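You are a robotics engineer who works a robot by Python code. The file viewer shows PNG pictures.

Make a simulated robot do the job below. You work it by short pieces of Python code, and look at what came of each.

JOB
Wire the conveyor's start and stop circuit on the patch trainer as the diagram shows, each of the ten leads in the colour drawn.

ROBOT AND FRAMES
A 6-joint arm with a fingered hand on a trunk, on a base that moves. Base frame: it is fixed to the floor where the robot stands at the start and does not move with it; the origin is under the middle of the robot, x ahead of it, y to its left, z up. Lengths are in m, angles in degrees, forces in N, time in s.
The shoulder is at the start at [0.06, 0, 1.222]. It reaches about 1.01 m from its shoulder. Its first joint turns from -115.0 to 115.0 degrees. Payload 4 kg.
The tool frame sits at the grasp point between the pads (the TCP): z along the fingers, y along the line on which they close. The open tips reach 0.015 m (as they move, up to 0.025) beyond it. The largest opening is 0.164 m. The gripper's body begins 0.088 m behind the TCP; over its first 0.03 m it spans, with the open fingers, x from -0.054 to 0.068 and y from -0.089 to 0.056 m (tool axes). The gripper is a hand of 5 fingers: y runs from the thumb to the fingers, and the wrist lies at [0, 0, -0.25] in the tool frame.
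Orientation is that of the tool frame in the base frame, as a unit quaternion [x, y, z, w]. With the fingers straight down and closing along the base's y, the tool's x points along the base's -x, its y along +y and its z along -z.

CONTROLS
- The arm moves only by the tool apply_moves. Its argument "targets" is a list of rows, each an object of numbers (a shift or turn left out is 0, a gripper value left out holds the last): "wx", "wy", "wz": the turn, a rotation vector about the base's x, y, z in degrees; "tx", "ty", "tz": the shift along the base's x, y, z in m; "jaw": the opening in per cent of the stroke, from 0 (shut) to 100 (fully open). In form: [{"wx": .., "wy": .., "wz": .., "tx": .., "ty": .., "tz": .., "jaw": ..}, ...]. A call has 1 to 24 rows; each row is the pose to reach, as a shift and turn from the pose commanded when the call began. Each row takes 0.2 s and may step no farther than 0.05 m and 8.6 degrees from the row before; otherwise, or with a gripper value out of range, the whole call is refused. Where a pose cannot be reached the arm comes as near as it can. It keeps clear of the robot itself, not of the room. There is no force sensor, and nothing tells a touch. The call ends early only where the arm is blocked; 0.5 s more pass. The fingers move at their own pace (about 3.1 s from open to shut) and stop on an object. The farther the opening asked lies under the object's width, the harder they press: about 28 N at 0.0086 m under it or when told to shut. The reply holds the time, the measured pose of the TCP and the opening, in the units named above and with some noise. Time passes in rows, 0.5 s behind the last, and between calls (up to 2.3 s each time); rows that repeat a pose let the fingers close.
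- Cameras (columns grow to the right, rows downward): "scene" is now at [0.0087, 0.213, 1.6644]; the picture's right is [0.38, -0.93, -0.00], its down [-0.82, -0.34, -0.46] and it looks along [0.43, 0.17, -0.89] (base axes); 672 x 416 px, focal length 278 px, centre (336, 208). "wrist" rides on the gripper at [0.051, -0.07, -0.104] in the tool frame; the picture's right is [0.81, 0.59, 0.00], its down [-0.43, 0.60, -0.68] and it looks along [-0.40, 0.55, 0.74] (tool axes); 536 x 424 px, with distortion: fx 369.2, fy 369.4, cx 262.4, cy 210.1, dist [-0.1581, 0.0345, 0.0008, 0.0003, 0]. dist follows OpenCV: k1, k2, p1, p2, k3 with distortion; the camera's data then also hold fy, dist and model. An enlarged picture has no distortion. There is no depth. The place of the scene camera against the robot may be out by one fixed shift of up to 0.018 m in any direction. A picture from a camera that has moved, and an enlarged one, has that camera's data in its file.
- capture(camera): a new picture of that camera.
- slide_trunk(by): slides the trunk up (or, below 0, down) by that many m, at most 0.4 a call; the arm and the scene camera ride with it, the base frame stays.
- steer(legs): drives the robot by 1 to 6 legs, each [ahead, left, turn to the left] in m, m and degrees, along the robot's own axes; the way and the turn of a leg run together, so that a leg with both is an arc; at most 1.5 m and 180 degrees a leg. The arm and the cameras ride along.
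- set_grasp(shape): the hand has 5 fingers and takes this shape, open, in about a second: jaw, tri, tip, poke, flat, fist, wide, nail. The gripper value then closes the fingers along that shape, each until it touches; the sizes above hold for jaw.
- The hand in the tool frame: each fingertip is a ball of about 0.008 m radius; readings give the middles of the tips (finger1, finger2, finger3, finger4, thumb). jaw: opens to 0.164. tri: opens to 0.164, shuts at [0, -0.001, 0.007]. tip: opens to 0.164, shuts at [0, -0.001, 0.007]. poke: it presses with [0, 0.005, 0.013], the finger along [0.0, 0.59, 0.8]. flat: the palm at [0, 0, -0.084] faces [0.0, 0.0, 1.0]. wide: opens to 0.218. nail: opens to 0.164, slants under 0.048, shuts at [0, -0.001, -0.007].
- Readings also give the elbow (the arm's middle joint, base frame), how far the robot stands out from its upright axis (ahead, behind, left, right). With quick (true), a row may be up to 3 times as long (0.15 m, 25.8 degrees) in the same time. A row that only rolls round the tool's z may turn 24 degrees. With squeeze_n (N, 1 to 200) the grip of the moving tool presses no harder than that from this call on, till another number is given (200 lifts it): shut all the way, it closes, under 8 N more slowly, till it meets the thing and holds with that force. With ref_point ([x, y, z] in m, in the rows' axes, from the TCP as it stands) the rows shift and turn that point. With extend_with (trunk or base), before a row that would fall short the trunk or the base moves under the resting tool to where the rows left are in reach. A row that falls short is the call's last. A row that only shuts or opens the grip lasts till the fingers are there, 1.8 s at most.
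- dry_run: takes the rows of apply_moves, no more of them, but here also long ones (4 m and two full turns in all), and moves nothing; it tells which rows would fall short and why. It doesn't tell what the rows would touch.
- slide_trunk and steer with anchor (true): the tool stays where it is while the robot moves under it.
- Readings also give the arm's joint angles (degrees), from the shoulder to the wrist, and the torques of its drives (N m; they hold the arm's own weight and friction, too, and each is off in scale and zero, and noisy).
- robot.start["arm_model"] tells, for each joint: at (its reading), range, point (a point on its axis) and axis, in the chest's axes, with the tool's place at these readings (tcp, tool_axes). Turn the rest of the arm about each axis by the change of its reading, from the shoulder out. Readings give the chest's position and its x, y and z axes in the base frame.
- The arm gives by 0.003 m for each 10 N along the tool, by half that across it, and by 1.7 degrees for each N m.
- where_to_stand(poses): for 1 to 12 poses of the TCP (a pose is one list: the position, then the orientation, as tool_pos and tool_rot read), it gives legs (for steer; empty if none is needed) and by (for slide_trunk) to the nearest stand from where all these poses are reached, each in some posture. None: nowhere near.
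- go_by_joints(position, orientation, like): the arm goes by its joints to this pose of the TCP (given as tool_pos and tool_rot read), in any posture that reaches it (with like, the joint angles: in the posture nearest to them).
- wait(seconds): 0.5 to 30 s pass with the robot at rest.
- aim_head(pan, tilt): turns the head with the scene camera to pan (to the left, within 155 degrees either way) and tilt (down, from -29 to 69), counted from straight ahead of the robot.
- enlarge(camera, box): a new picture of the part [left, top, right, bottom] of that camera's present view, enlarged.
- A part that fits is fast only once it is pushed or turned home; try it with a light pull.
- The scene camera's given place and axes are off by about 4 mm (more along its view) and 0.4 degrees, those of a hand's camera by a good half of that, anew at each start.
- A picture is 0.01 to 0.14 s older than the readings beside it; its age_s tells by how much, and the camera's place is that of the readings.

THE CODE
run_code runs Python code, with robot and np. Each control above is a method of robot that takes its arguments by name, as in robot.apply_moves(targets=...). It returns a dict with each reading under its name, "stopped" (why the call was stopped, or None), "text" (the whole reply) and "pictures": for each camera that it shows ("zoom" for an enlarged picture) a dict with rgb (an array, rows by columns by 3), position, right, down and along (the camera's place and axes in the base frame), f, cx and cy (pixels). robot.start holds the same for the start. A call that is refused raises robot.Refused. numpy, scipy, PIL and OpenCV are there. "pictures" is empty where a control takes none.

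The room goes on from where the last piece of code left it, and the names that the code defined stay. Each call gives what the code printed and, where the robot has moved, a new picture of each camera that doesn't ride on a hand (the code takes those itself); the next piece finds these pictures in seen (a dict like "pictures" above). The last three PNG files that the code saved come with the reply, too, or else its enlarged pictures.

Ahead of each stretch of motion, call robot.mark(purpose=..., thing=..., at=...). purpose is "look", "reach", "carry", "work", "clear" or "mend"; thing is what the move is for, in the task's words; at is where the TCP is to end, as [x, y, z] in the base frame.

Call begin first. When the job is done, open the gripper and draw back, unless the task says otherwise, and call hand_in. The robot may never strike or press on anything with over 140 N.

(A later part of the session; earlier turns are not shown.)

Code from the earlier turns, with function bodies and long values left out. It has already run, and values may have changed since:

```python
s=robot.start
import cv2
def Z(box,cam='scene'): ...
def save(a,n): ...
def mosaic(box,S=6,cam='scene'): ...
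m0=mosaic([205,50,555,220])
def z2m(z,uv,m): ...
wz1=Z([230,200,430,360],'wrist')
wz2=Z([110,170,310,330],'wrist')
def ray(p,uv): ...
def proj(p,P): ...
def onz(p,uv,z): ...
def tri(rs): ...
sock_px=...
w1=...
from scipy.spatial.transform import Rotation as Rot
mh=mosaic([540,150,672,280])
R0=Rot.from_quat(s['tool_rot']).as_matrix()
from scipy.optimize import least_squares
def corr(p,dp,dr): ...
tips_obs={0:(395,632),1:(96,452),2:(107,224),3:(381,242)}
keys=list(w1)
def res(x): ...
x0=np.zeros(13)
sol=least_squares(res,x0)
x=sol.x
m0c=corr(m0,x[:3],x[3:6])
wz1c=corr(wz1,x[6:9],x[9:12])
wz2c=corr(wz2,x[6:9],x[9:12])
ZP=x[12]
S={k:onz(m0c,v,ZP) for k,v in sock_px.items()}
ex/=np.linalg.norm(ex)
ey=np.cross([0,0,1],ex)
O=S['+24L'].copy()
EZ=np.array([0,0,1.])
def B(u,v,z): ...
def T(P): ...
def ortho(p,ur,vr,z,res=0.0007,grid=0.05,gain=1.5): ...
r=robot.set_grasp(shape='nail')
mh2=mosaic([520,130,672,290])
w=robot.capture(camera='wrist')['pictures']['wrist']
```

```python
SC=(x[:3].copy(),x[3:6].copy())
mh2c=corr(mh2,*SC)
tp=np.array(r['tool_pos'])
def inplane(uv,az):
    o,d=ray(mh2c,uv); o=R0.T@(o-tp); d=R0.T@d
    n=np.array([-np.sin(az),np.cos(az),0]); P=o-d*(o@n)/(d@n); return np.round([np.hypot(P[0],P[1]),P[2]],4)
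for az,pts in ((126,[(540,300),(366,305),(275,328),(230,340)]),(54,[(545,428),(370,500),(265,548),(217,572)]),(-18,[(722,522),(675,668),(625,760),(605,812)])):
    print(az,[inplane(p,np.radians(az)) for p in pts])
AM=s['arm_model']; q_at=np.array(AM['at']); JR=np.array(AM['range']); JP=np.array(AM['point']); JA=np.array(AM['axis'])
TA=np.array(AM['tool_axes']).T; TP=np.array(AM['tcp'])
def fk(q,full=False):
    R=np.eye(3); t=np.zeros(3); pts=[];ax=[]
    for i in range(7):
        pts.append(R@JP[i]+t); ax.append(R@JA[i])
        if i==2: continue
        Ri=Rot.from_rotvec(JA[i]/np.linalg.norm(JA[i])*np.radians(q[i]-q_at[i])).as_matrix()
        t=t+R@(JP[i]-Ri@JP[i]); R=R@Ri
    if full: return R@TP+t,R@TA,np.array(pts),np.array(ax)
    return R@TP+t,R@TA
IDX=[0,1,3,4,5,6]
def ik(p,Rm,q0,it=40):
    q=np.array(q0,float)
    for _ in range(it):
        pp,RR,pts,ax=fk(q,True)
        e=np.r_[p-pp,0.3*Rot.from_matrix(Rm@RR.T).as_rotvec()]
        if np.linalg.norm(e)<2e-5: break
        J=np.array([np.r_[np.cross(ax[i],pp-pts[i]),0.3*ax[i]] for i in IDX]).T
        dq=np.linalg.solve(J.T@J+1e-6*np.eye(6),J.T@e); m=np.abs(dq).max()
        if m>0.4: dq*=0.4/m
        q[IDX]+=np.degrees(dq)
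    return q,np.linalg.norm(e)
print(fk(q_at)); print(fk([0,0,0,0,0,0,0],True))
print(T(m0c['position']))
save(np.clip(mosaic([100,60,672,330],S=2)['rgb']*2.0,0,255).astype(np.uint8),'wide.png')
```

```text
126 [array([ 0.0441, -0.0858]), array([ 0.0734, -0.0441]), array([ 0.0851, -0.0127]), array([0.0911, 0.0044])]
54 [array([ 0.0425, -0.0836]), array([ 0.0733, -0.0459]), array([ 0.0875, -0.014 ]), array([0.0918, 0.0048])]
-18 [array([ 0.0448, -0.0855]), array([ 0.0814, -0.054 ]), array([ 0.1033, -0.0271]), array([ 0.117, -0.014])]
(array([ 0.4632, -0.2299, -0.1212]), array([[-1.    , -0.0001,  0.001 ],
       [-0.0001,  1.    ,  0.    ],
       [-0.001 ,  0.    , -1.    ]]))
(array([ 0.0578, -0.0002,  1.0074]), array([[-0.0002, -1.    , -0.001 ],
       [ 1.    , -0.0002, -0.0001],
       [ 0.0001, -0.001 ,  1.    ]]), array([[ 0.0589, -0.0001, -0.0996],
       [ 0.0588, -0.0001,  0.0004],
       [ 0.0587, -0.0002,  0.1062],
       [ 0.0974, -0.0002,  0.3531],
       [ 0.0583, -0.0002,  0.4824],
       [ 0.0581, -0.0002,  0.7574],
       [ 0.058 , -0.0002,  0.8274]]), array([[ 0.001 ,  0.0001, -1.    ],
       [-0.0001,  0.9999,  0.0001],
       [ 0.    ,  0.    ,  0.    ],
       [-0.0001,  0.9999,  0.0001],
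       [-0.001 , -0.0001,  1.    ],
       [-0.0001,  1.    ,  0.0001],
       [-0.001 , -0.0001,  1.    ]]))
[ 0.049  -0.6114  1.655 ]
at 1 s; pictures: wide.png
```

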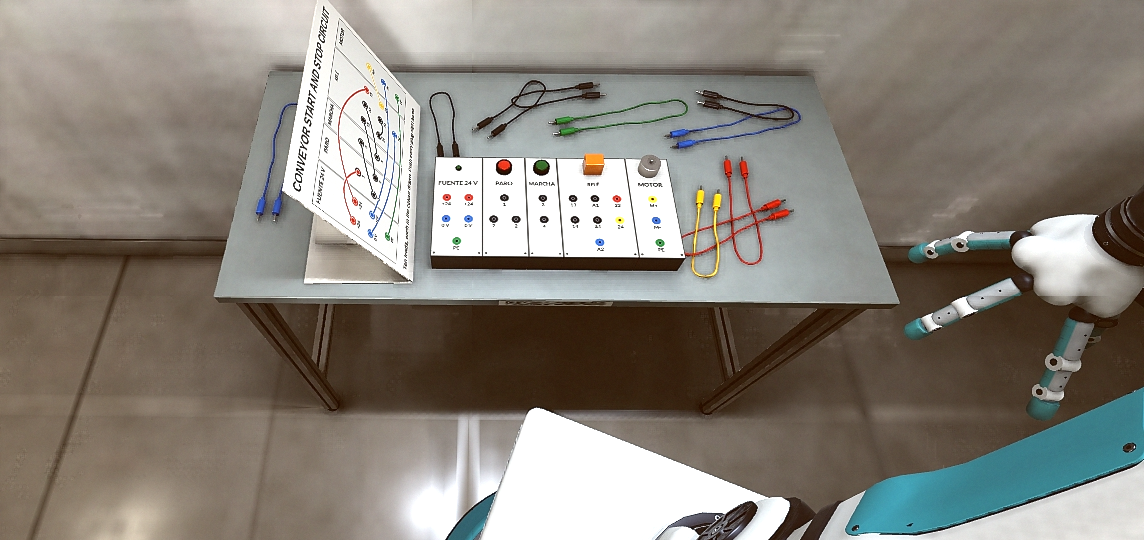

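```python
print('wall',[T(onz(m0c,((a/2+100-205)*6,(b/2+60-50)*6),0)) for a,b in ((100,258),(895,262))])
print('legs',[T(onz(m0c,((a/2+100-205)*6,(b/2+60-50)*6),0)) for a,b in ((335,412),(705,416))])
def nrm(a): a=np.array(a,float); return a/np.linalg.norm(a)
def D(du,dv): return nrm(du*ex+dv*ey)
PAIR={'23':90,'34':162,'4t':234,'t1':306,'12':18}
def Rzb(z,b,pair):
    ph=np.radians(PAIR[pair]); c=np.cross(z,b)
    xx=np.cos(ph)*b-np.sin(ph)*c; yy=np.sin(ph)*b+np.cos(ph)*c
    return np.c_[xx,yy,z]
def pin_tool(pair,y0=0.021): ph=np.radians(PAIR[pair]); return np.array([y0*np.cos(ph),y0*np.sin(ph),0.007])
def pickpose(P,d,a,pair):
    a=np.radians(a); z=np.sin(a)*d-np.cos(a)*EZ; b=-np.cos(a)*d-np.sin(a)*EZ
    R=Rzb(z,b,pair); return P-R@pin_tool(pair),R
def inspose(P,h,th,pair):
    t=np.radians(th); z=-np.cos(t)*EZ-np.sin(t)*h; b=np.sin(t)*EZ-np.cos(t)*h
    R=Rzb(z,b,pair); return P-R@pin_tool(pair),R
def Rz(a): return Rot.from_euler('z',a,degrees=True).as_matrix()
def ik_all(p,R,chest):
    c,Rc=chest; pl=Rc.T@(p-c); Rl=Rc.T@R
    w=pl-0.25*Rl[:,2]-np.array([0.0588,0,0.0004]); q1=-np.degrees(np.arctan2(w[1],w[0])); rho=np.hypot(w[0],w[1]); Dd=np.hypot(rho,w[2])
    L1=np.hypot(0.0386,0.3527);L2=np.hypot(0.0393,0.4043)
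    if Dd>L1+L2-1e-4 or Dd<0.2: return []
    a1=np.degrees(np.arctan2(rho,w[2]))-np.degrees(np.arccos((L1*L1+Dd*Dd-L2*L2)/(2*L1*Dd)))
    el=180-np.degrees(np.arccos((L1*L1+L2*L2-Dd*Dd)/(2*L1*L2)))
    q2=a1-6.245; q4=el+6.245+5.55
    R0_=fk([0,0,0,0,0,0,0])[1]
    M=(Rz(-q1)@Rot.from_euler('y',q2+q4,degrees=True).as_matrix()).T@Rl@R0_.T
    import warnings
    with warnings.catch_warnings():
        warnings.simplefilter('ignore'); e=Rot.from_matrix(M).as_euler('ZYZ',degrees=True)
    wr=lambda a:(a+180)%360-180
    return [np.array([q1,q2,0,q4,wr(e[0]),e[1],wr(e[2])]),np.array([q1,q2,0,q4,wr(e[0]+180),-e[1],wr(e[2]+180)])]
def margin(q): return np.min(np.minimum(q-JR[:,0],JR[:,1]-q)[IDX])
ch0=(np.array(s['chest position']),np.eye(3))
print(ik_all(np.array(s['tool_pos']),R0,ch0))
picks=dict(red2=(0.61,0.0,0.92,0.39),red1=(0.539,0.10,0.07,1),yel=(0.49,0.02,0.2,0.98),green=(0.24,0.2,-0.97,-0.22),blueR=(0.47,0.17,-0.97,-0.25),blackR=(0.55,0.272,-0.96,0.28),blackB=(0.29,0.296,0.98,0.15),blackA=(0.10,0.2,-0.72,-0.7),blackL=(0.011,0.145,0.08,-1),blueL=(-0.346,0.012,0,-1))
HD=np.degrees(np.arctan2(ey[1],ey[0]))
def chest_at(u,v,z,hd=HD): return (B(u,v,z),Rz(hd))
for st in [ch0,chest_at(0.45,-0.52,1.22),chest_at(0.6,-0.52,1.22),chest_at(0.2,-0.52,1.22),chest_at(0.0,-0.52,1.22)]:
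    print('stand',T(st[0]))
    for k,(u,v,du,dv) in picks.items():
        p,R=pickpose(B(u,v,0.814),D(du,dv),45,'23'); so=ik_all(p,R,st)
        print('  ',k,[np.round(q[IDX]).astype(int).tolist() for q in so])
```

```text
wall [array([-1.2422,  0.3734,  0.    ]), array([1.5064, 0.3866, 0.    ])]
legs [array([-0.3645, -0.1586,  0.    ]), array([ 0.7506, -0.1599,  0.    ])]
[array([  29.4541,   13.2306,    0.    ,  113.2526,   -0.1401,   53.5942, -119.3805]), array([ 29.4541,  13.2306,   0.    , 113.2526, 179.8599, -53.5942,  60.6195])]
stand [ 0.2363 -0.686   1.2228]
   red2 [[-2, 67, 78, -90, 32, -52], [-2, 67, 78, 90, -32, 128]]
   red1 [[4, 71, 71, 108, 16, 56], [4, 71, 71, -72, -16, -124]]
   yel [[1, 60, 95, 159, 22, 12], [1, 60, 95, -21, -22, -168]]
   green []
   blueR []
   blackR []
   blackB []
   blackA []
   blackL []
   blueL []
stand [ 0.45 -0.52  1.22]
   red2 [[1, 52, 120, -106, 42, -11], [1, 52, 120, 74, -42, 169]]
   red1 [[11, 52, 119, 172, 37, 2], [11, 52, 119, -8, -37, -178]]
   yel [[1, 50, 132, -170, 47, 1], [1, 50, 132, 10, -47, -179]]
   green [[-4, 83, 44, 48, 70, 57], [-4, 83, 44, -132, -70, -123]]
   blueR [[15, 82, 46, 39, 81, 44], [15, 82, 46, -141, -81, -136]]
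   blackR []
   blackB []
   blackA []
   blackL []
   blueL []
stand [ 0.6  -0.52  1.22]
   red2 [[-20, 53, 116, -82, 46, -15], [-20, 53, 116, 98, -46, 165]]
   red1 [[-10, 52, 119, -163, 37, -4], [-10, 52, 119, 17, -37, 176]]
   yel [[-24, 51, 128, -143, 44, -1], [-24, 51, 128, 37, -44, 179]]
   green [[-16, 92, 26, 49, 68, 71], [-16, 92, 26, -131, -68, -109]]
   blueR [[3, 77, 56, 46, 71, 47], [3, 77, 56, -134, -71, -133]]
   blackR [[9, 82, 47, 55, 59, 64], [9, 82, 47, -125, -59, -116]]
   blackB []
   blackA []
   blackL []
   blueL []
stand [ 0.2  -0.52  1.22]
   red2 [[33, 56, 107, -131, 32, -18], [33, 56, 107, 49, -32, 162]]
   red1 [[40, 59, 99, 122, 29, 27], [40, 59, 99, -58, -29, -153]]
   yel [[39, 53, 118, 147, 37, 7], [39, 53, 118, -33, -37, -173]]
   green [[16, 93, 24, 38, 89, 51], [16, 93, 24, -142, -89, -129]]
   blueR []
   blackR []
   blackB []
   blackA []
   blackL []
   blueL []
stand [-0.   -0.52  1.22]
   red2 [[49, 68, 78, -124, 15, -42], [49, 68, 78, 56, -15, 138]]
   red1 [[53, 75, 61, 74, 34, 70], [53, 75, 61, -106, -34, -110]]
   yel [[55, 63, 89, 104, 30, 40], [55, 63, 89, -76, -30, -140]]
   green []
   blueR []
   blackR []
   blackB []
   blackA []
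   blackL []
   blueL [[-28, 94, 23, 20, 104, 26], [-28, 94, 23, -160, -104, -154]]
at 1 s; pictures: none, as the robot has not moved
```

```python
a_=ortho(m0c,(0.44,0.66),(-0.04,0.15),0.813,res=0.0003,grid=0.01*2)
b_=ortho(wz2c,(0.44,0.66),(-0.04,0.15),0.813,res=0.0003,grid=0.01*2)
save(np.hstack([a_,b_]),'o.png')
for i in range(4):
    r=robot.capture(camera='wrist'); print({k:r[k] for k in r if k in('tool_pos','tool_rot','clock')}, r['pictures']['wrist']['position'], list(r.keys()))
```

```text
{} [ 0.4171 -0.2998  1.2025] ['stopped', 'text', 'taken', 'pictures']
{} [ 0.4171 -0.2998  1.2025] ['stopped', 'text', 'taken', 'pictures']
{} [ 0.4171 -0.2998  1.2025] ['stopped', 'text', 'taken', 'pictures']
{} [ 0.4171 -0.2998  1.2025] ['stopped', 'text', 'taken', 'pictures']
at 1 s; pictures: o.png
```

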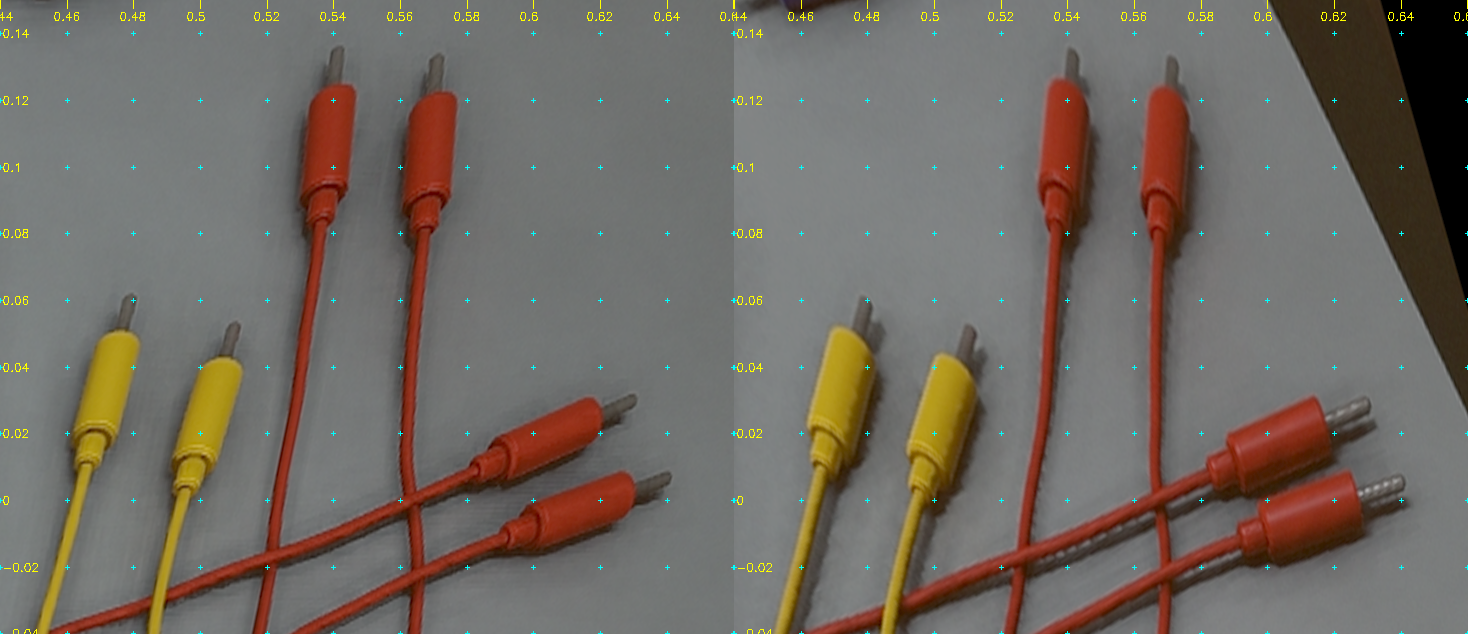

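```python
from scipy.spatial.transform import Slerp
ST={'p':np.array([0.4652,-0.229,1.099]),'R':R0.copy(),'jaw':100.0,'r':None,'q':np.array(s['joint angles']),'chest':ch0}
LOG=[]
def upd(r):
    ST['r']=r; ST['q']=np.array(r['joint angles']); ST['chest']=(np.array(r['chest position']),np.array(r['chest axes']).T)
    ST['pm']=np.array(r['tool_pos']); ST['Rm']=Rot.from_quat(r['tool_rot']).as_matrix(); ST['tips']=np.array(r['fingertips'])
    LOG.append({k:v for k,v in r.items() if k not in('pictures','text')})
def ang(Ra,Rb): return np.degrees(np.linalg.norm(Rot.from_matrix(Ra@Rb.T).as_rotvec()))
def dense(wps,p0=None,Ra=None,j0=None,blend=0.35):
    """wps: list of (p,R,jaw,step_m). dense smoothed path with cost in rows"""
    P=[ST['p'] if p0 is None else p0];Rr=[ST['R'] if Ra is None else Ra];Jw=[ST['jaw'] if j0 is None else j0];C=[]
    for w in wps:
        p,R=w[0],w[1]; j=w[2] if len(w)>2 and w[2] is not None else Jw[-1]; st=w[3] if len(w)>3 else 0.04
        C.append(max(np.linalg.norm(p-P[-1])/st,ang(R,Rr[-1])/(7.8*min(1,max(st/0.02,0.4))),1e-3)); P.append(np.array(p));Rr.append(R);Jw.append(j)
    t=np.r_[0,np.cumsum(C)]; P=np.array(P); sl=Slerp(t,Rot.from_matrix(Rr))
    n=int(np.ceil(t[-1]-1e-6)); out=[]
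    for k in range(1,n+1):
        tk=t[-1]*k/n
        i=int(np.argmin(np.abs(t-tk))); h=0
        if 0<i<len(t)-1: h=min(blend*min(C[i-1],C[i]),2.0)
        h=min(h,tk,t[-1]-tk)
        ts=np.clip(tk+np.linspace(-h,h,7),0,t[-1])
        out.append((np.array([np.interp(ts,t,P[:,c]).mean() for c in range(3)]),sl(ts).mean().as_matrix(),float(np.interp(tk,t,Jw))))
    return out
def track(path,q=None,chest=None):
    q=ST['q'] if q is None else q; chest=ST['chest'] if chest is None else chest; qs=[];mx=0;mg=999
    for p,R,_ in path:
        so=ik_all(p,R,chest)
        if not so: return None,999,-999
        for c in so:
            for i in(4,6): c[i]=q[i]+(c[i]-q[i]+180)%360-180
        c=min(so,key=lambda c:np.abs(c-q).sum()); mx=max(mx,np.abs(c-q).max()); q=c; qs.append(c); mg=min(mg,margin(c))
    return np.array(qs),mx,mg
def rows_of(path,p0,Ra):
    o=[]
    for p,R,j in path:
        w=np.degrees(Rot.from_matrix(R@Ra.T).as_rotvec()); d=p-p0
        o.append(dict(wx=float(w[0]),wy=float(w[1]),wz=float(w[2]),tx=float(d[0]),ty=float(d[1]),tz=float(d[2]),jaw=float(np.clip(j,0,100))))
    return o
def run(path,check=True,**kw):
    if check:
        qs,mx,mg=track(path)
        if qs is None or mg<1 or mx>40: raise RuntimeError('path bad %s %s'%(mx,mg))
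    nch=int(np.ceil(len(path)/24)); sz=int(np.ceil(len(path)/nch))
    for i in range(0,len(path),sz):
        ch=path[i:i+sz]; r=robot.apply_moves(targets=rows_of(ch,ST['p'],ST['R']),**kw); upd(r)
        ST['p'],ST['R'],ST['jaw']=ch[-1][0].copy(),ch[-1][1].copy(),ch[-1][2]
        e=ST['pm']-ST['p']
        if r['stopped'] or np.linalg.norm(e)>0.01 or ang(ST['Rm'],ST['R'])>4:
            print(r['text']); raise RuntimeError('stopped: %s'%r['stopped'])
    print('t',r['clock'],'err mm',np.round(1000*np.array([e@ex,e@ey,e[2]]),1),'deg %.2f'%ang(ST['Rm'],ST['R']),'w',r['gripper_width'],'q',np.round(ST['q'][IDX]).astype(int))
    return r
def go(wps,**kw): return run(dense(wps),**kw)
def JAW(rad): return (2*rad-0.016)/0.164*100
def mark(purpose,thing,at): robot.mark(purpose=purpose,thing=thing,at=[round(float(c),4) for c in at])
def pin_tool(pair,y0=0.0197): ph=np.radians(PAIR[pair]); return np.array([y0*np.cos(ph),y0*np.sin(ph),0.007])
d=D(0.098,0.995); Pp=B(0.5376,0.099,0.8145)
pk,Rk=pickpose(Pp,d,35,'t1')
hov=pk+0.06*EZ-0.02*d
path=dense([(hov+0.08*EZ-0.08*d,Rk,JAW(0.028)),(hov,Rk,None,0.03)])
qs,mx,mg=track(path); print(len(path),mx,mg); print(np.round(qs[:,IDX]))
```

```text
14 7.614864440112797 30.448812482237386
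[[  27.   15.  112.    4.   51. -116.]
 [  25.   18.  111.    8.   47. -113.]
 [  23.   20.  110.   12.   43. -110.]
 [  20.   23.  109.   16.   39. -107.]
 [  18.   26.  108.   21.   35. -106.]
 [  16.   29.  106.   26.   31. -104.]
 [  13.   32.  105.   32.   27. -104.]
 [  11.   35.  102.   39.   23. -104.]
 [   8.   39.  100.   46.   19. -106.]
 [   6.   43.   96.   52.   16. -108.]
 [   5.   47.   92.   55.   14. -108.]
 [   4.   52.   87.   54.   14. -105.]
 [   4.   56.   81.   50.   14. -101.]
 [   3.   61.   75.   46.   15.  -96.]]
at 1 s; pictures: none, as the robot has not moved
```

```python
mark('reach','red lead, first plug',pk)
upd(robot.set_grasp(shape='jaw'))
r=run(path); print(r['fingertips'])
def bright(a,g=1.5): return np.clip(255*(a/255.)**(1/g),0,255).astype(np.uint8)
def SZ(P,half=56,g=1.4):
    p0=robot.capture(camera='scene')['pictures']['scene']; u,v=proj(corr(p0,*SC),P); hh=half*416/672
    u=np.clip(u,half,672-half); v=np.clip(v,hh,416-hh)
    return corr(Z([float(u-half),float(v-hh),float(u+half),float(v+hh)]),*SC)
w2=robot.capture(camera='wrist')['pictures']['wrist']
save(cv2.resize(bright(w2['rgb'],1.3),None,fx=2,fy=2,interpolation=cv2.INTER_CUBIC),'w.png')
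z=SZ(ST['pm']+0.04*EZ); save(cv2.resize(bright(z['rgb']),None,fx=1.5,fy=1.5,interpolation=cv2.INTER_CUBIC),'s.png')
```

```text
t 5.8 err mm [ 0.4 -1.5 -1.1] deg 0.26 w 0.0416 q [  3  60  76  47  15 -98]
[[0.0273, -0.0087, 0.0061], [0.0172, 0.0227, 0.0065], [-0.0168, 0.0229, 0.0065], [-0.0257, -0.0085, 0.0055], [-0.0006, -0.0277, 0.0055]]
at 6 s; pictures: scene, w.png, s.png
```

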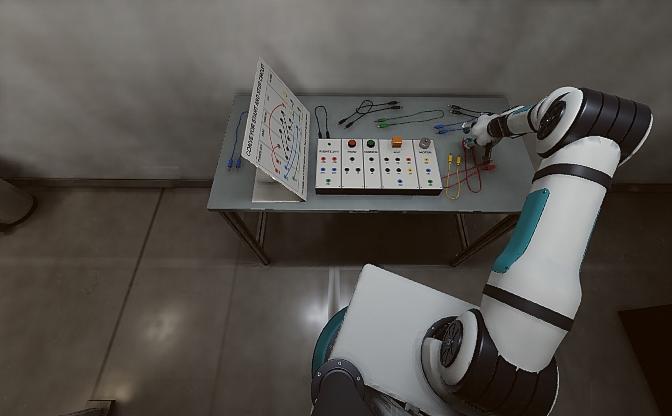

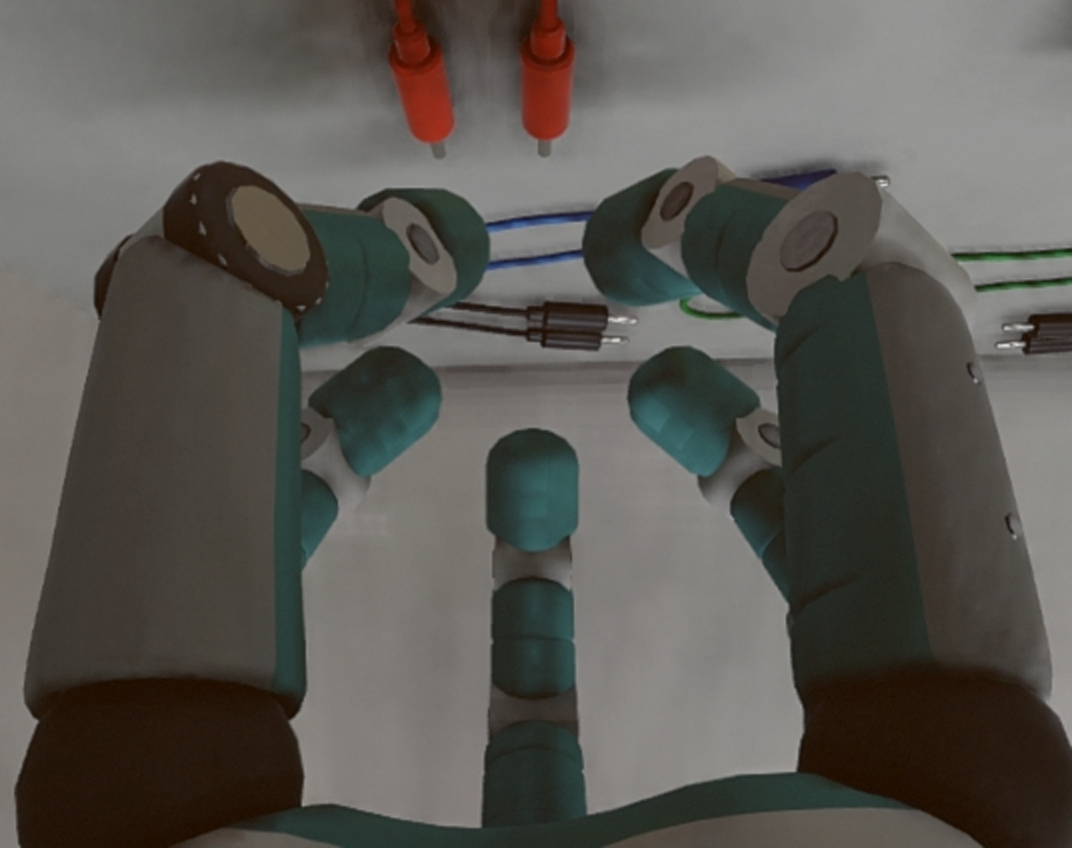

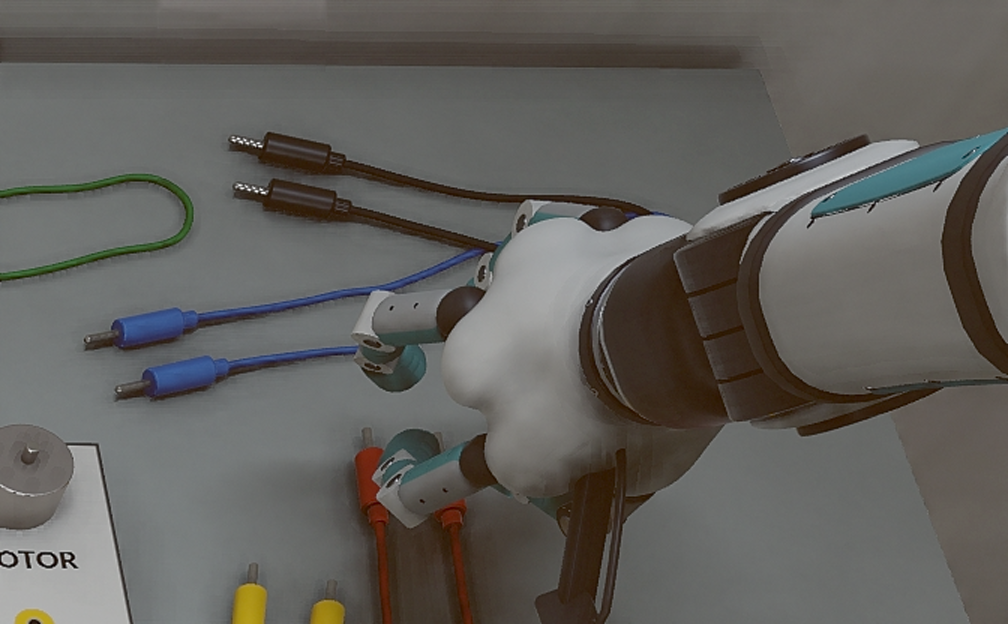

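```python
wz3=Z([180,0,330,118],'wrist'); save(cv2.resize(bright(wz3['rgb'],1.3),None,fx=2,fy=2,interpolation=cv2.INTER_CUBIC),'a.png')
wz4=Z([230,70,536,200],'wrist'); save(cv2.resize(bright(wz4['rgb'],1.3),None,fx=2,fy=2,interpolation=cv2.INTER_CUBIC),'b.png')
for z in (wz3,wz4): print(z['f'],z['cx'],z['cy'],z['rgb'].shape)
def camtool(p,pm,Rm):
    q=dict(p); q['position']=Rm.T@(p['position']-pm)
    for k in('right','down','along'): q[k]=Rm.T@p[k]
    return q
wt=camtool(w2,ST['pm'],ST['Rm']); print(wt['position'],wt['right'],wt['down'],wt['along'])
def inpl(uv,az,off):
    o,d=ray(wt,uv); az=np.radians(az); n=np.array([-np.sin(az),np.cos(az),0]); P=o+d*(off-o@n)/(d@n); return np.round([P[0]*np.cos(az)+P[1]*np.sin(az),P[2]],4)
print('thumb',inpl((211,121),-90,0.008),inpl((135,114),-90,0.010))
print('f1',inpl((338.5,100),-18,-0.008),inpl((404,120),-18,-0.010))
for t in ST['tips']: print(2*proj(wt,t), 2*0.008*369/((t-wt['position'])@wt['along']))
```

```text
1187.8 293.9 720.5 (421, 536, 3)
579.5 52.1 342.6 (421, 536, 3)
[ 0.0509 -0.07   -0.1035] [ 0.8094  0.5872 -0.0013] [-0.4325  0.5946 -0.6779] [-0.3973  0.5493  0.7351]
thumb [ 0.0361 -0.0083] [ 0.0571 -0.0376]
f1 [ 0.0463 -0.0114] [ 0.0591 -0.043 ]
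[623.9013 256.8475] 47.74101288364978
[661.5357 395.5052] 40.65528406423572
[523.1134 466.3993] 37.169362656156636
[392.5443 398.8154] 40.88777708374525
[424.7702 263.9807] 47.66045652420381
at 6 s; pictures: a.png, b.png
```

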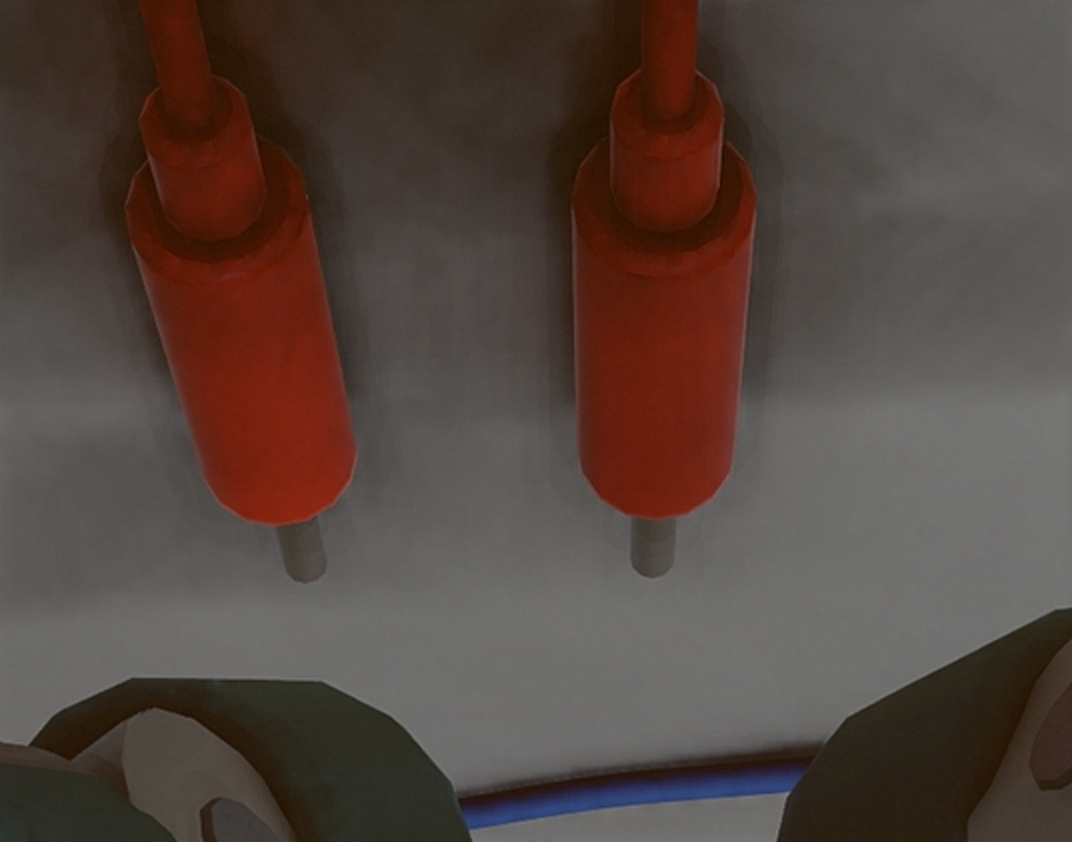

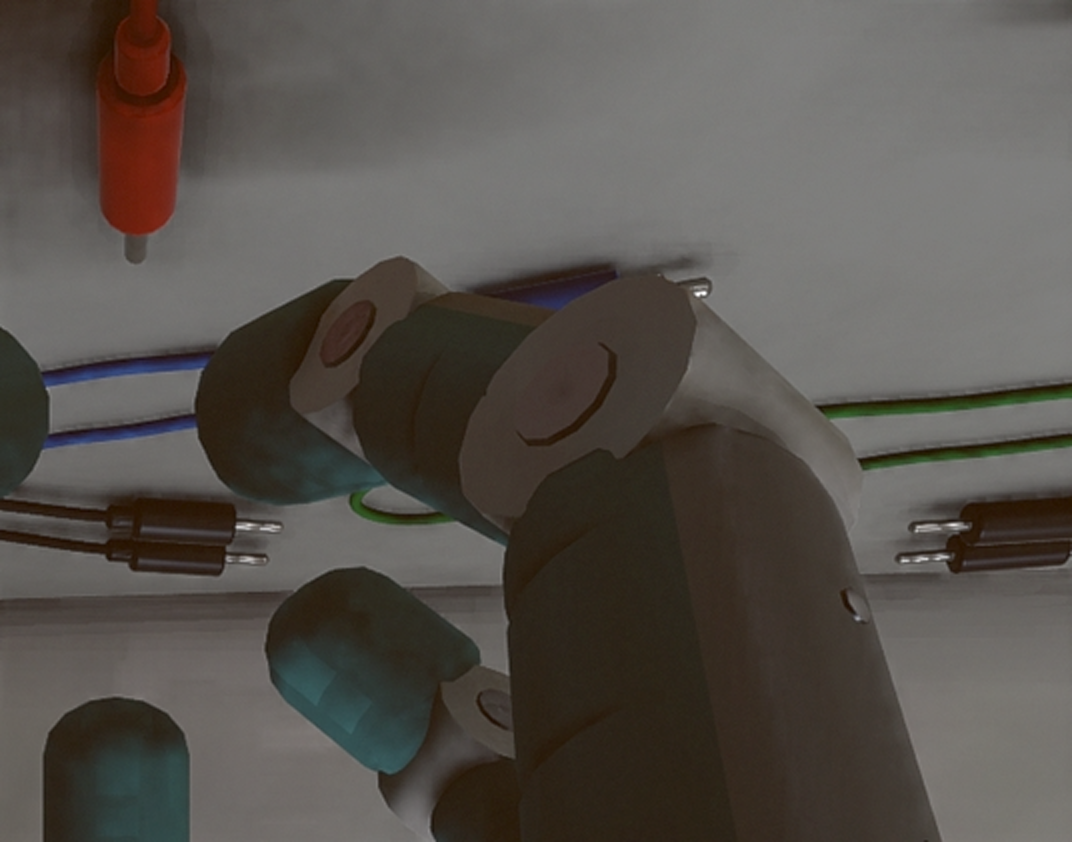

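```python
def crops(p,uvs,h=20,k=8,g=1.5):
    o=[]
    for u,v in uvs:
        M=np.array([[k,0,k*(h-u)],[0,k,k*(h-v)]],float); c=bright(cv2.warpAffine(p['rgb'],M,(2*h*k,2*h*k),flags=cv2.INTER_CUBIC),g)
        cv2.drawMarker(c,(h*k,h*k),(0,255,0),cv2.MARKER_CROSS,14,1); o.append(c)
    return np.hstack(o)
F={'rL':{'m0':(1549,530),'wz2':(283.5/2,562/2),'wz3':(652/2,556/2)},
   'rR':{'m0':(1596,533),'wz2':(203/2,529/2),'wz3':(305/2,560/2)},
   'k1':{'m0':(1463,368),'wz4':(276/2,527/2)},'k2':{'m0':(1461,337),'wz4':(263/2,559/2)},
   'b1':{'m0':(1384,503),'wz2':(523/2,683/2),'wz4':(703/2,288/2)},
   'k3':{'m0':(1187,345),'wz4':(914/2,527/2)},'k4':{'m0':(1166,314),'wz4':(901/2,558/2)}}
IM={'m0':m0,'wz2':wz2,'wz3':wz3,'wz4':wz4}
rowsim=[crops(m0,[F[k]['m0'] for k in F],h=12),np.hstack([crops(IM[n],[F[k][n]],h=12) for k in F for n in F[k] if n!='m0'][:7]),np.hstack([crops(IM[n],[F[k][n]],h=12) for k in F for n in F[k] if n!='m0'][3:10])]
save(np.vstack(rowsim),'a.png')
```

```text
at 6 s; pictures: a.png
```

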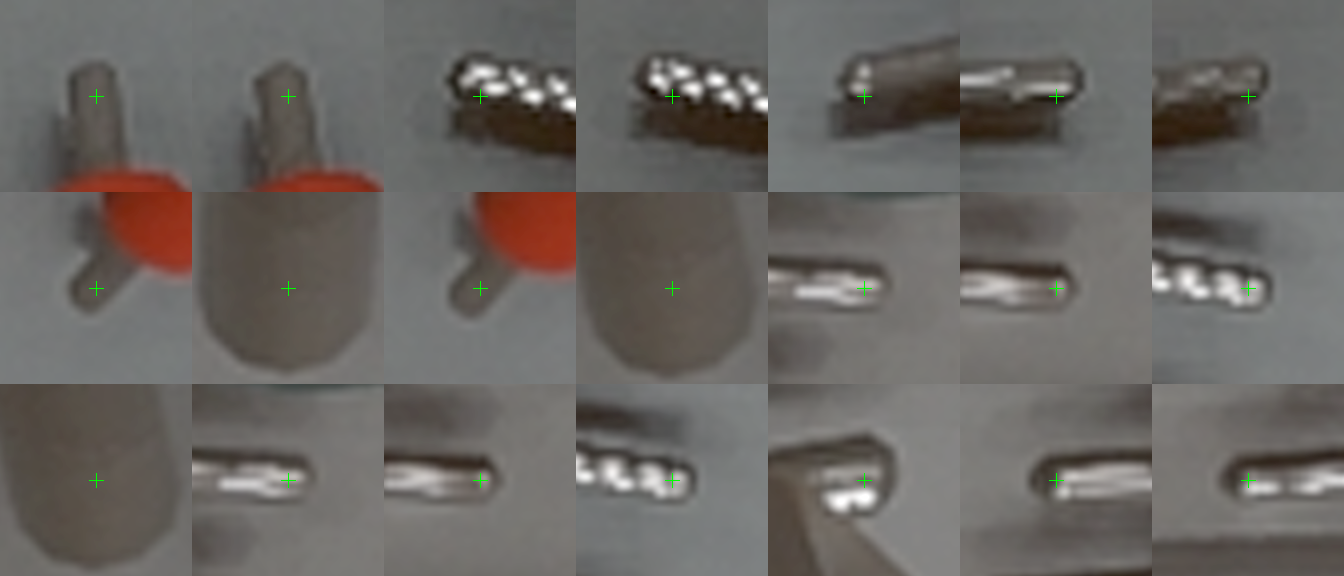

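```python
F['rL']['m0']=(1548.6,528.8);F['rR']['m0']=(1595.2,532);F['k1']['m0']=(1462.3,366);F['k2']['m0']=(1460,334.8);F['b1']['m0']=(1384.3,500.8);F['k3']['m0']=(1187,343);F['k4']['m0']=(1165.5,311.8)
F['rL']['wz2']=(141.2,281.2);F['rR']['wz2']=(100.3,265.5)
CAMR=np.array([[0.8090,0.5878,0],[-0.4326,0.5954,-0.6771],[-0.3980,0.5478,0.7359]]).T  # right,down,along in tool
def wcorr(p,dp,dr,ex_=None):
    Rc=np.c_[p['right'],p['down'],p['along']]; q=dict(p); q['position']=np.array(p['position'])+Rc@dp
    Rn=Rc@Rot.from_rotvec(dr).as_matrix(); q['right'],q['down'],q['along']=Rn.T
    return q
def tipn(az,rad,z=0.007): return np.array([rad*np.cos(np.radians(az)),rad*np.sin(np.radians(az)),z])
def res(x):
    sc=lambda p:corr(p,x[0:3],x[3:6]); wc=lambda p:wcorr(p,x[6:9],x[9:12]); zp,zt=x[12:14]
    r=list(x[0:3]/0.012)+list(x[3:6]/np.radians(0.3))+list(x[6:9]/0.002)+list(x[9:12]/np.radians(0.2))
    for i,uv in tips_obs.items():
        P=np.array(s['tool_pos'])+R0@np.array(s['fingertips'][i]); r+=list((proj(sc(mh),P)-uv)/5)
    for k in keys: r+=list((onz(sc(m0),sock_px[k],zp)-onz(wc(wz1),np.array(w1[k])/2,zp))[:2]/0.001)
    for k in F:
        P=onz(sc(m0),F[k]['m0'],zt)
        for n in F[k]:
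            if n!='m0':
                c=wc(IM[n]); dep=(P-c['position'])@c['along']; r+=list((proj(c,P)-F[k][n])*dep/c['f']/np.hypot(0.0006,dep*0.002))
    c=wc(wt)
    r+=list((2*proj(c,tipn(126,0.028,0.0062))-(532.5,465))/[1.5,3])
    r+=[(proj(c,tipn(54,0.028))[0]+proj(c,tipn(198,0.028))[0]-534.5)/2,(proj(c,tipn(-18,0.028))[0]+proj(c,tipn(-90,0.028))[0]-536)/2,(proj(c,tipn(-18,0.044,-0.085))[0]+proj(c,tipn(-90,0.044,-0.085))[0]-551)/6]
    return np.array(r)
x0=np.zeros(14);x0[12:]=0.85,0.812
sol=least_squares(res,x0); x=sol.x; print(x[:3],np.degrees(x[3:6]),x[6:9],np.degrees(x[9:12]),x[12:],sol.cost)
print(np.sqrt(np.diag(np.linalg.inv(sol.jac.T@sol.jac)))); print(np.round(sol.fun,1))
WC=(x[6:9].copy(),x[9:12].copy())
c=wcorr(wz3,*WC)
for uv in [(652,556),(665,200),(575,200),(757,200),(668,112),(305,560),(215,215)]: print(uv,T(onz(c,np.array(uv)/2,x[13])))
```

```text
[-0.0145 -0.0102  0.0011] [0.1037 0.1375 0.2108] [-0.0027 -0.0007 -0.0006] [-0.2504  0.2936 -0.0391] [0.8449 0.8061] 10.035728199453063
[0.0022 0.0044 0.0033 0.0031 0.0019 0.0025 0.0003 0.0007 0.0012 0.0018 0.0016 0.0017 0.0014 0.0011]
[-1.2 -0.9  0.1  0.3  0.5  0.7 -1.4 -0.3 -0.3 -1.3  1.5 -0.2  0.1 -0.1  0.1  0.6  0.7  1.2  0.5  1.3 -0.4 -0.2 -0.6 -0.1  0.2 -0.  -0.3 -0.8 -0.4 -0.3 -0.2
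 -0.1 -0.3 -0.3 -0.4 -0.3  0.1  0.3  0.4  0.2  0.2 -0.  -0.2  0.1 -0.2  0.1  0.4  0.6 -0.   0.3  0.2  0.5  0.1 -0.6  0.4  0.3 -0.1 -0.6  0.1  0.2 -0.8  0.4
  0.1  0.5 -0.7  0.2  0.3  0.4 -0.3  0.4 -0.   0.3 -0.6 -0.1  0.6]
(652, 556) [0.5385 0.1452 0.8061]
(665, 200) [0.5346 0.1023 0.8061]
(575, 200) [0.5409 0.1017 0.8061]
(757, 200) [0.5283 0.1029 0.8061]
(668, 112) [0.5339 0.0943 0.8061]
(305, 560) [0.5688 0.1428 0.8061]
(215, 215) [0.5661 0.1007 0.8061]
at 6 s; pictures: none, as the robot has not moved
```

```python
SC=(x[:3].copy(),x[3:6].copy()); ZP=0.845; ZT=0.800
m0c=corr(m0,*SC); S={k:onz(m0c,v,ZP) for k,v in sock_px.items()}
d=D(0.0039,0.0429); Pp=B(0.5353,0.1103,0.8085)
pk,Rk=pickpose(Pp,d,35,'t1')
r=go([(pk+0.018*EZ,Rk,None,0.02)])
def WZ(box=None):
    p=robot.capture(camera='wrist')['pictures']['wrist'] if box is None else Z(box,'wrist')
    return wcorr(p,*WC)
def big(p,k=2,g=1.3): return cv2.resize(bright(p['rgb'],g),None,fx=k,fy=k,interpolation=cv2.INTER_CUBIC)
def circ(im,p,c,ax,rad,col,k=2):
    e1=nrm(np.cross(ax,[0.3,0.5,0.81])); e2=np.cross(ax,e1); t=np.linspace(0,2*np.pi,25)
    uv=proj(p,c+rad*(np.cos(t)[:,None]*e1+np.sin(t)[:,None]*e2)); cv2.polylines(im,[np.int32(((uv+0.5)*k-0.5)*16)],True,col,1,cv2.LINE_AA,4)
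def ball(im,p,c,rad,col,k=2): circ(im,p,c,nrm(c-p['position']),rad,col,k)
def drawplug(im,p,rear,d,k=2,col=(0,255,0)):
    circ(im,p,rear,d,0.0063,col,k); circ(im,p,rear+0.030*d,d,0.0063,col,k); circ(im,p,rear-0.008*d,d,0.0037,col,k); ball(im,p,rear+0.043*d,0.002,col,k)
wz5=WZ([175,20,355,162]); im=big(wz5); drawplug(im,wz5,B(0.5346,0.1023,0.8061),d)
for t in ST['tips'][[0,4]]: ball(im,wz5,ST['pm']+ST['Rm']@t,0.008,(255,255,0))
save(im,'a.png')
```

```text
t 7.1 err mm [-0.8 -1.6 -0.1] deg 0.36 w 0.0416 q [  2  70  64  41  16 -91]
at 7 s; pictures: scene, a.png
```

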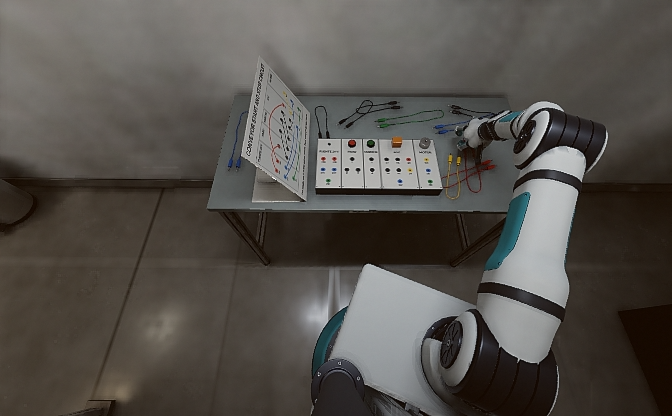

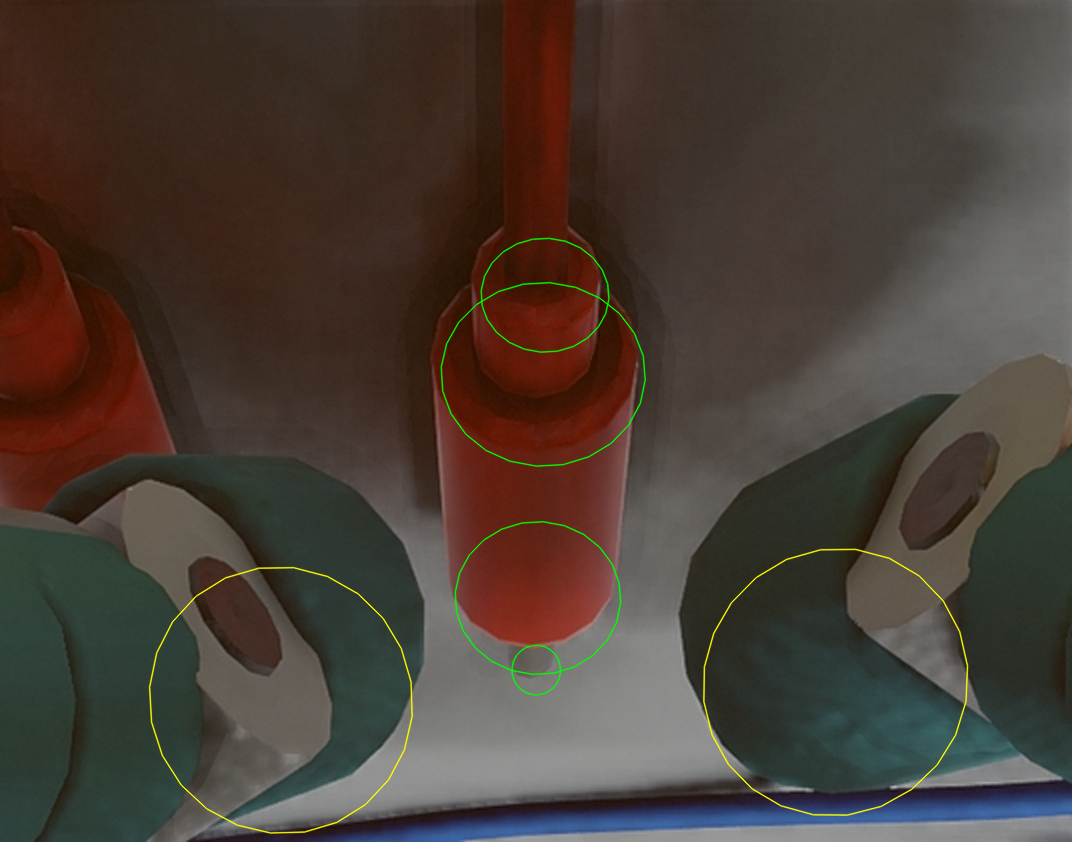

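```python
IM['wz5']=Z([175,20,355,162],'wrist'); F['rL']['wz5']=(533/2,651/2)
F['rLr']={'wz3':(665/2,200/2),'wz5':(535/2,355/2)}
def res2(x):
    Fb=dict(F); del F['rLr']
    r=list(res(x)); F.update(Fb)
    a,b=wcorr(IM['wz3'],x[6:9],x[9:12]),wcorr(IM['wz5'],x[6:9],x[9:12])
    r+=list((onz(a,F['rLr']['wz3'],x[13])-onz(b,F['rLr']['wz5'],x[13]))[:2]/0.001)
    return np.array(r)
sol=least_squares(res2,x); x=sol.x; print(x[:3],np.degrees(x[3:6]),x[6:9],np.degrees(x[9:12]),x[12:],sol.cost); print(np.round(sol.fun,1))
a,b=wcorr(IM['wz3'],x[6:9],x[9:12]),wcorr(IM['wz5'],x[6:9],x[9:12])
for k in('rL','rLr'):
    P,e=tri([ray(a,F[k]['wz3']),ray(b,F[k]['wz5'])]); print(T(P),e,T(onz(b,F[k]['wz5'],x[13])))
print(ST['tips']); print(ST['r']['joint torques'])
```

```text
[-0.0154 -0.0094  0.0008] [0.0173 0.1332 0.2507] [-0.0027 -0.0005 -0.0012] [-0.1643  0.3047 -0.0833] [0.844  0.8053] 12.581510790441174
[-1.3 -0.8  0.1  0.1  0.4  0.8 -1.4 -0.2 -0.6 -0.8  1.5 -0.4  0.1 -0.2  0.2  0.4  0.8  1.1  0.5  1.3 -0.4 -0.4 -0.5 -0.2  0.2 -0.1 -0.3 -0.9 -0.4 -0.4 -0.2
 -0.1 -0.3 -0.4 -0.4 -0.3  0.1  0.2  0.4  0.3  0.2  0.  -0.2  0.2 -0.2  0.2  0.3  0.8 -0.1  0.6  0.2  0.5  0.1 -0.9  0.3  1.1  0.4  0.3  0.1 -0.8  0.1 -0.
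 -0.7  0.1  0.1  0.5 -1.1 -0.1  0.2  0.2 -0.3  0.2 -0.   0.3 -0.6 -0.1  0.6  1.3  0.8]
[0.5392 0.1536 0.8003] [np.float64(0.0001347858422568955), np.float64(0.00013478584225695063)] [0.5385 0.1429 0.8053]
[0.5352 0.1071 0.8015] [np.float64(0.0002523199878652513), np.float64(0.00025231998786515056)] [0.535  0.1012 0.8053]
[[ 0.0273 -0.0087  0.0061]
 [ 0.0172  0.0227  0.0065]
 [-0.0168  0.0229  0.0065]
 [-0.0257 -0.0085  0.0055]
 [-0.0006 -0.0277  0.0055]]
[-0.63, -41.05, -0.25, -9.2, 0.13, -0.74, -0.03]
at 7 s; pictures: 059_zoom.png
```

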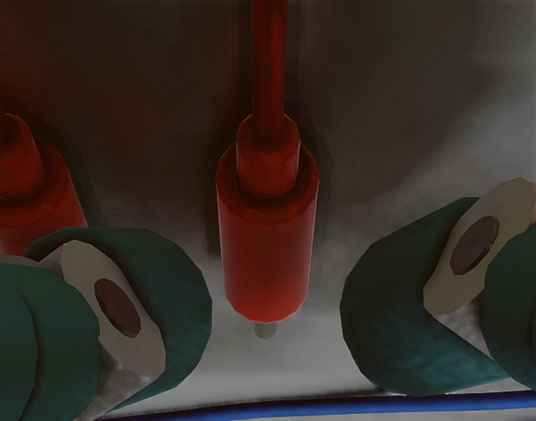

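```python
WC=(x[6:9].copy(),x[9:12].copy()); SC=(x[:3].copy(),x[3:6].copy()); ZP=0.844; ZT=0.799
m0c=corr(m0,*SC); S={k:onz(m0c,v,ZP) for k,v in sock_px.items()}
def pinch(): return ST['pm']+ST['Rm']@ST['tips'][[0,4]].mean(0)
Pp=B(0.5357+0.0004,0.1095+0.0016,0.8075)
pk,Rk=pickpose(Pp,d,35,'t1')
r=go([(pk,Rk,None,0.008)]); print(T(pinch()),ST['tips'][[0,4]],r['joint torques'])
wz=WZ([175,60,355,202]); im=big(wz); drawplug(im,wz,B(0.535,0.1012,0.8053),d)
for t in ST['tips'][[0,4]]: ball(im,wz,ST['pm']+ST['Rm']@t,0.008,(255,255,0))
save(im,'a.png')
z=SZ(ST['pm']); save(big(z,1.5,1.5),'s.png')
```

```text
t 8.0 err mm [ 0.  -1.5  2.2] deg 0.25 w 0.0416 q [  2  73  62  41  16 -91]
[0.5352 0.1063 0.809 ] [[ 0.0273 -0.0087  0.0061]
 [ 0.0005 -0.0273  0.0054]] [-1.04, -38.21, -0.16, -7.74, 0.02, -0.3, 0.06]
at 8 s; pictures: scene, a.png, s.png
```

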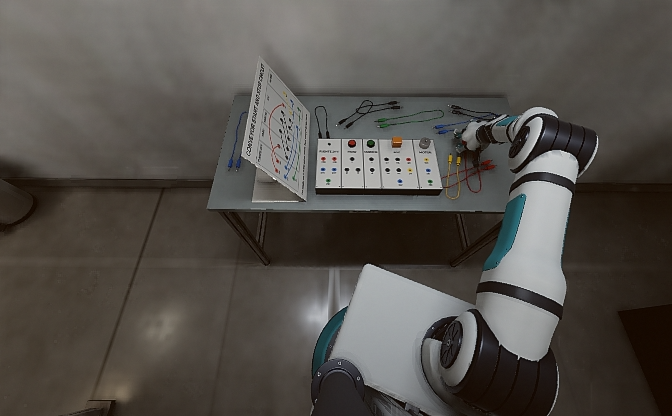

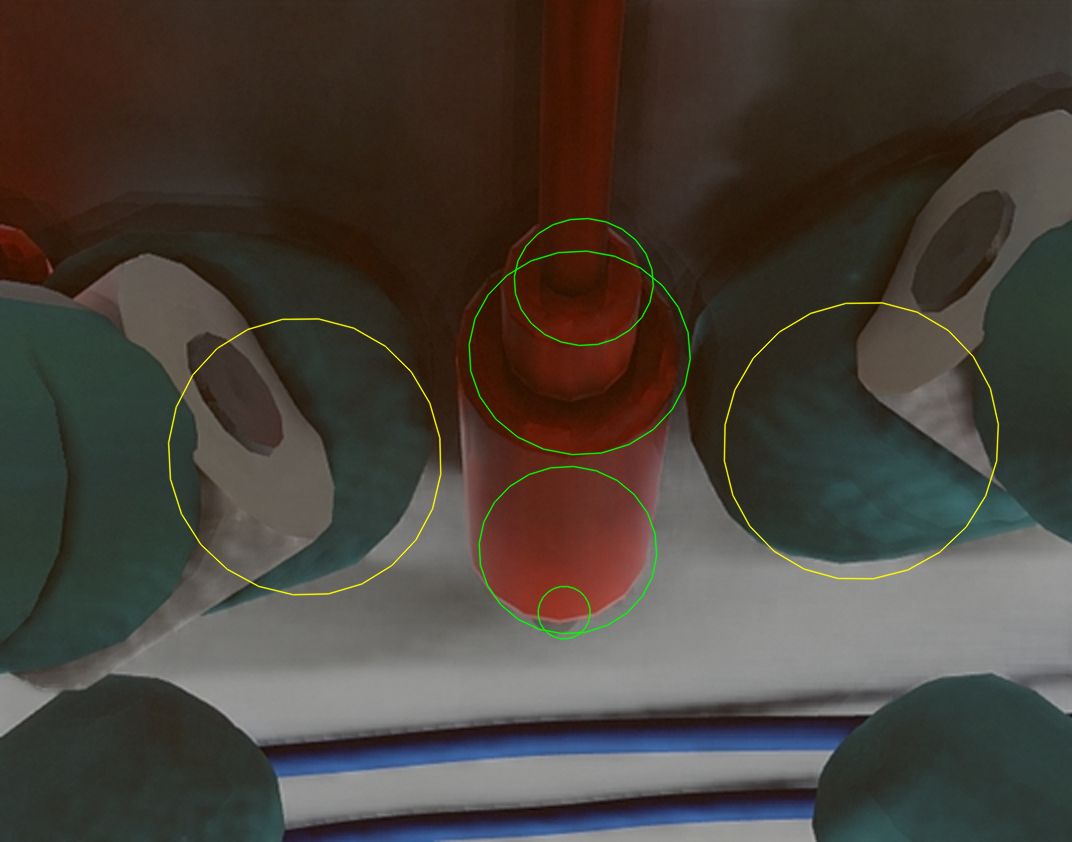

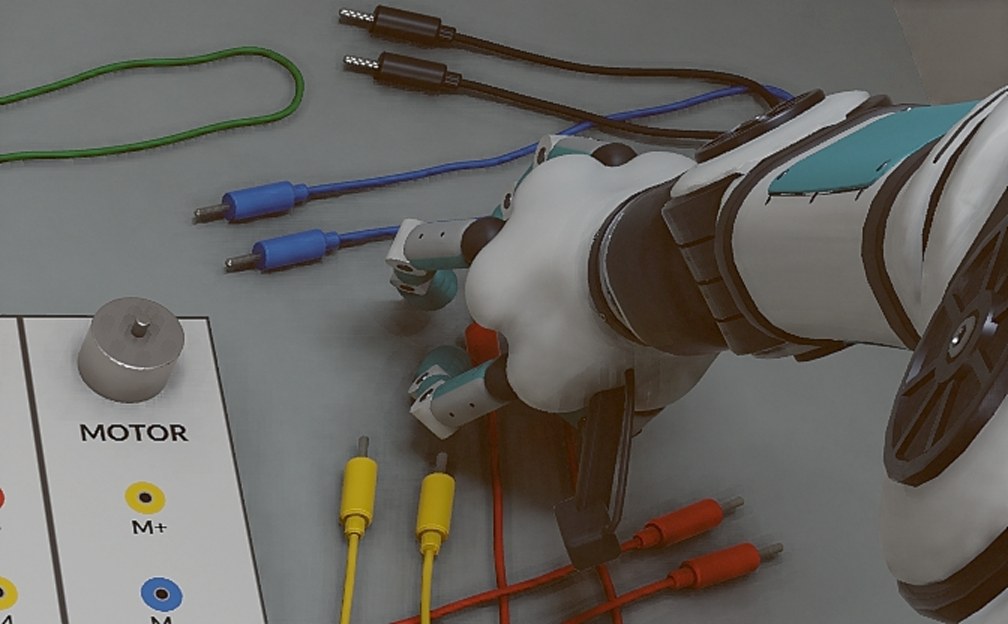

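```python
def grip(j,n=1,**kw): return run([(ST['p'].copy(),ST['R'].copy(),j)]*n,**kw)
def tipsrep():
    t=ST['tips']; print('tips r',np.round(1000*np.hypot(t[:,0],t[:,1]),1),'az',np.round(np.degrees(np.arctan2(t[:,1],t[:,0])),1),'z',np.round(1000*t[:,2],1),'gap %.1f'%(1000*np.linalg.norm(t[0]-t[4])-16),'pinch',T(pinch()),'tq',ST['r']['joint torques'])
r=grip(JAW(0.020),squeeze_n=20); tipsrep()
wz=WZ([175,60,355,202]); im=big(wz); drawplug(im,wz,B(0.535,0.1012,0.8053),d)
for t in ST['tips'][[0,4]]: ball(im,wz,ST['pm']+ST['Rm']@t,0.008,(255,255,0))
save(im,'a.png')
```

```text
t 8.8 err mm [-0.3 -1.2 -0. ] deg 0.39 w 0.0276 q [  2  73  62  41  16 -91]
tips r [22.8 21.4 22.5 22.  21.5] az [ -16.8   51.3  126.  -162.   -90.8] z [6.3 6.6 6.7 6.8 5.8] gap 10.7 pinch [0.5354 0.1109 0.8095] tq [-0.81, -40.42, -0.28, -9.15, 0.1, -0.57, -0.01]
at 9 s; pictures: scene, a.png
```

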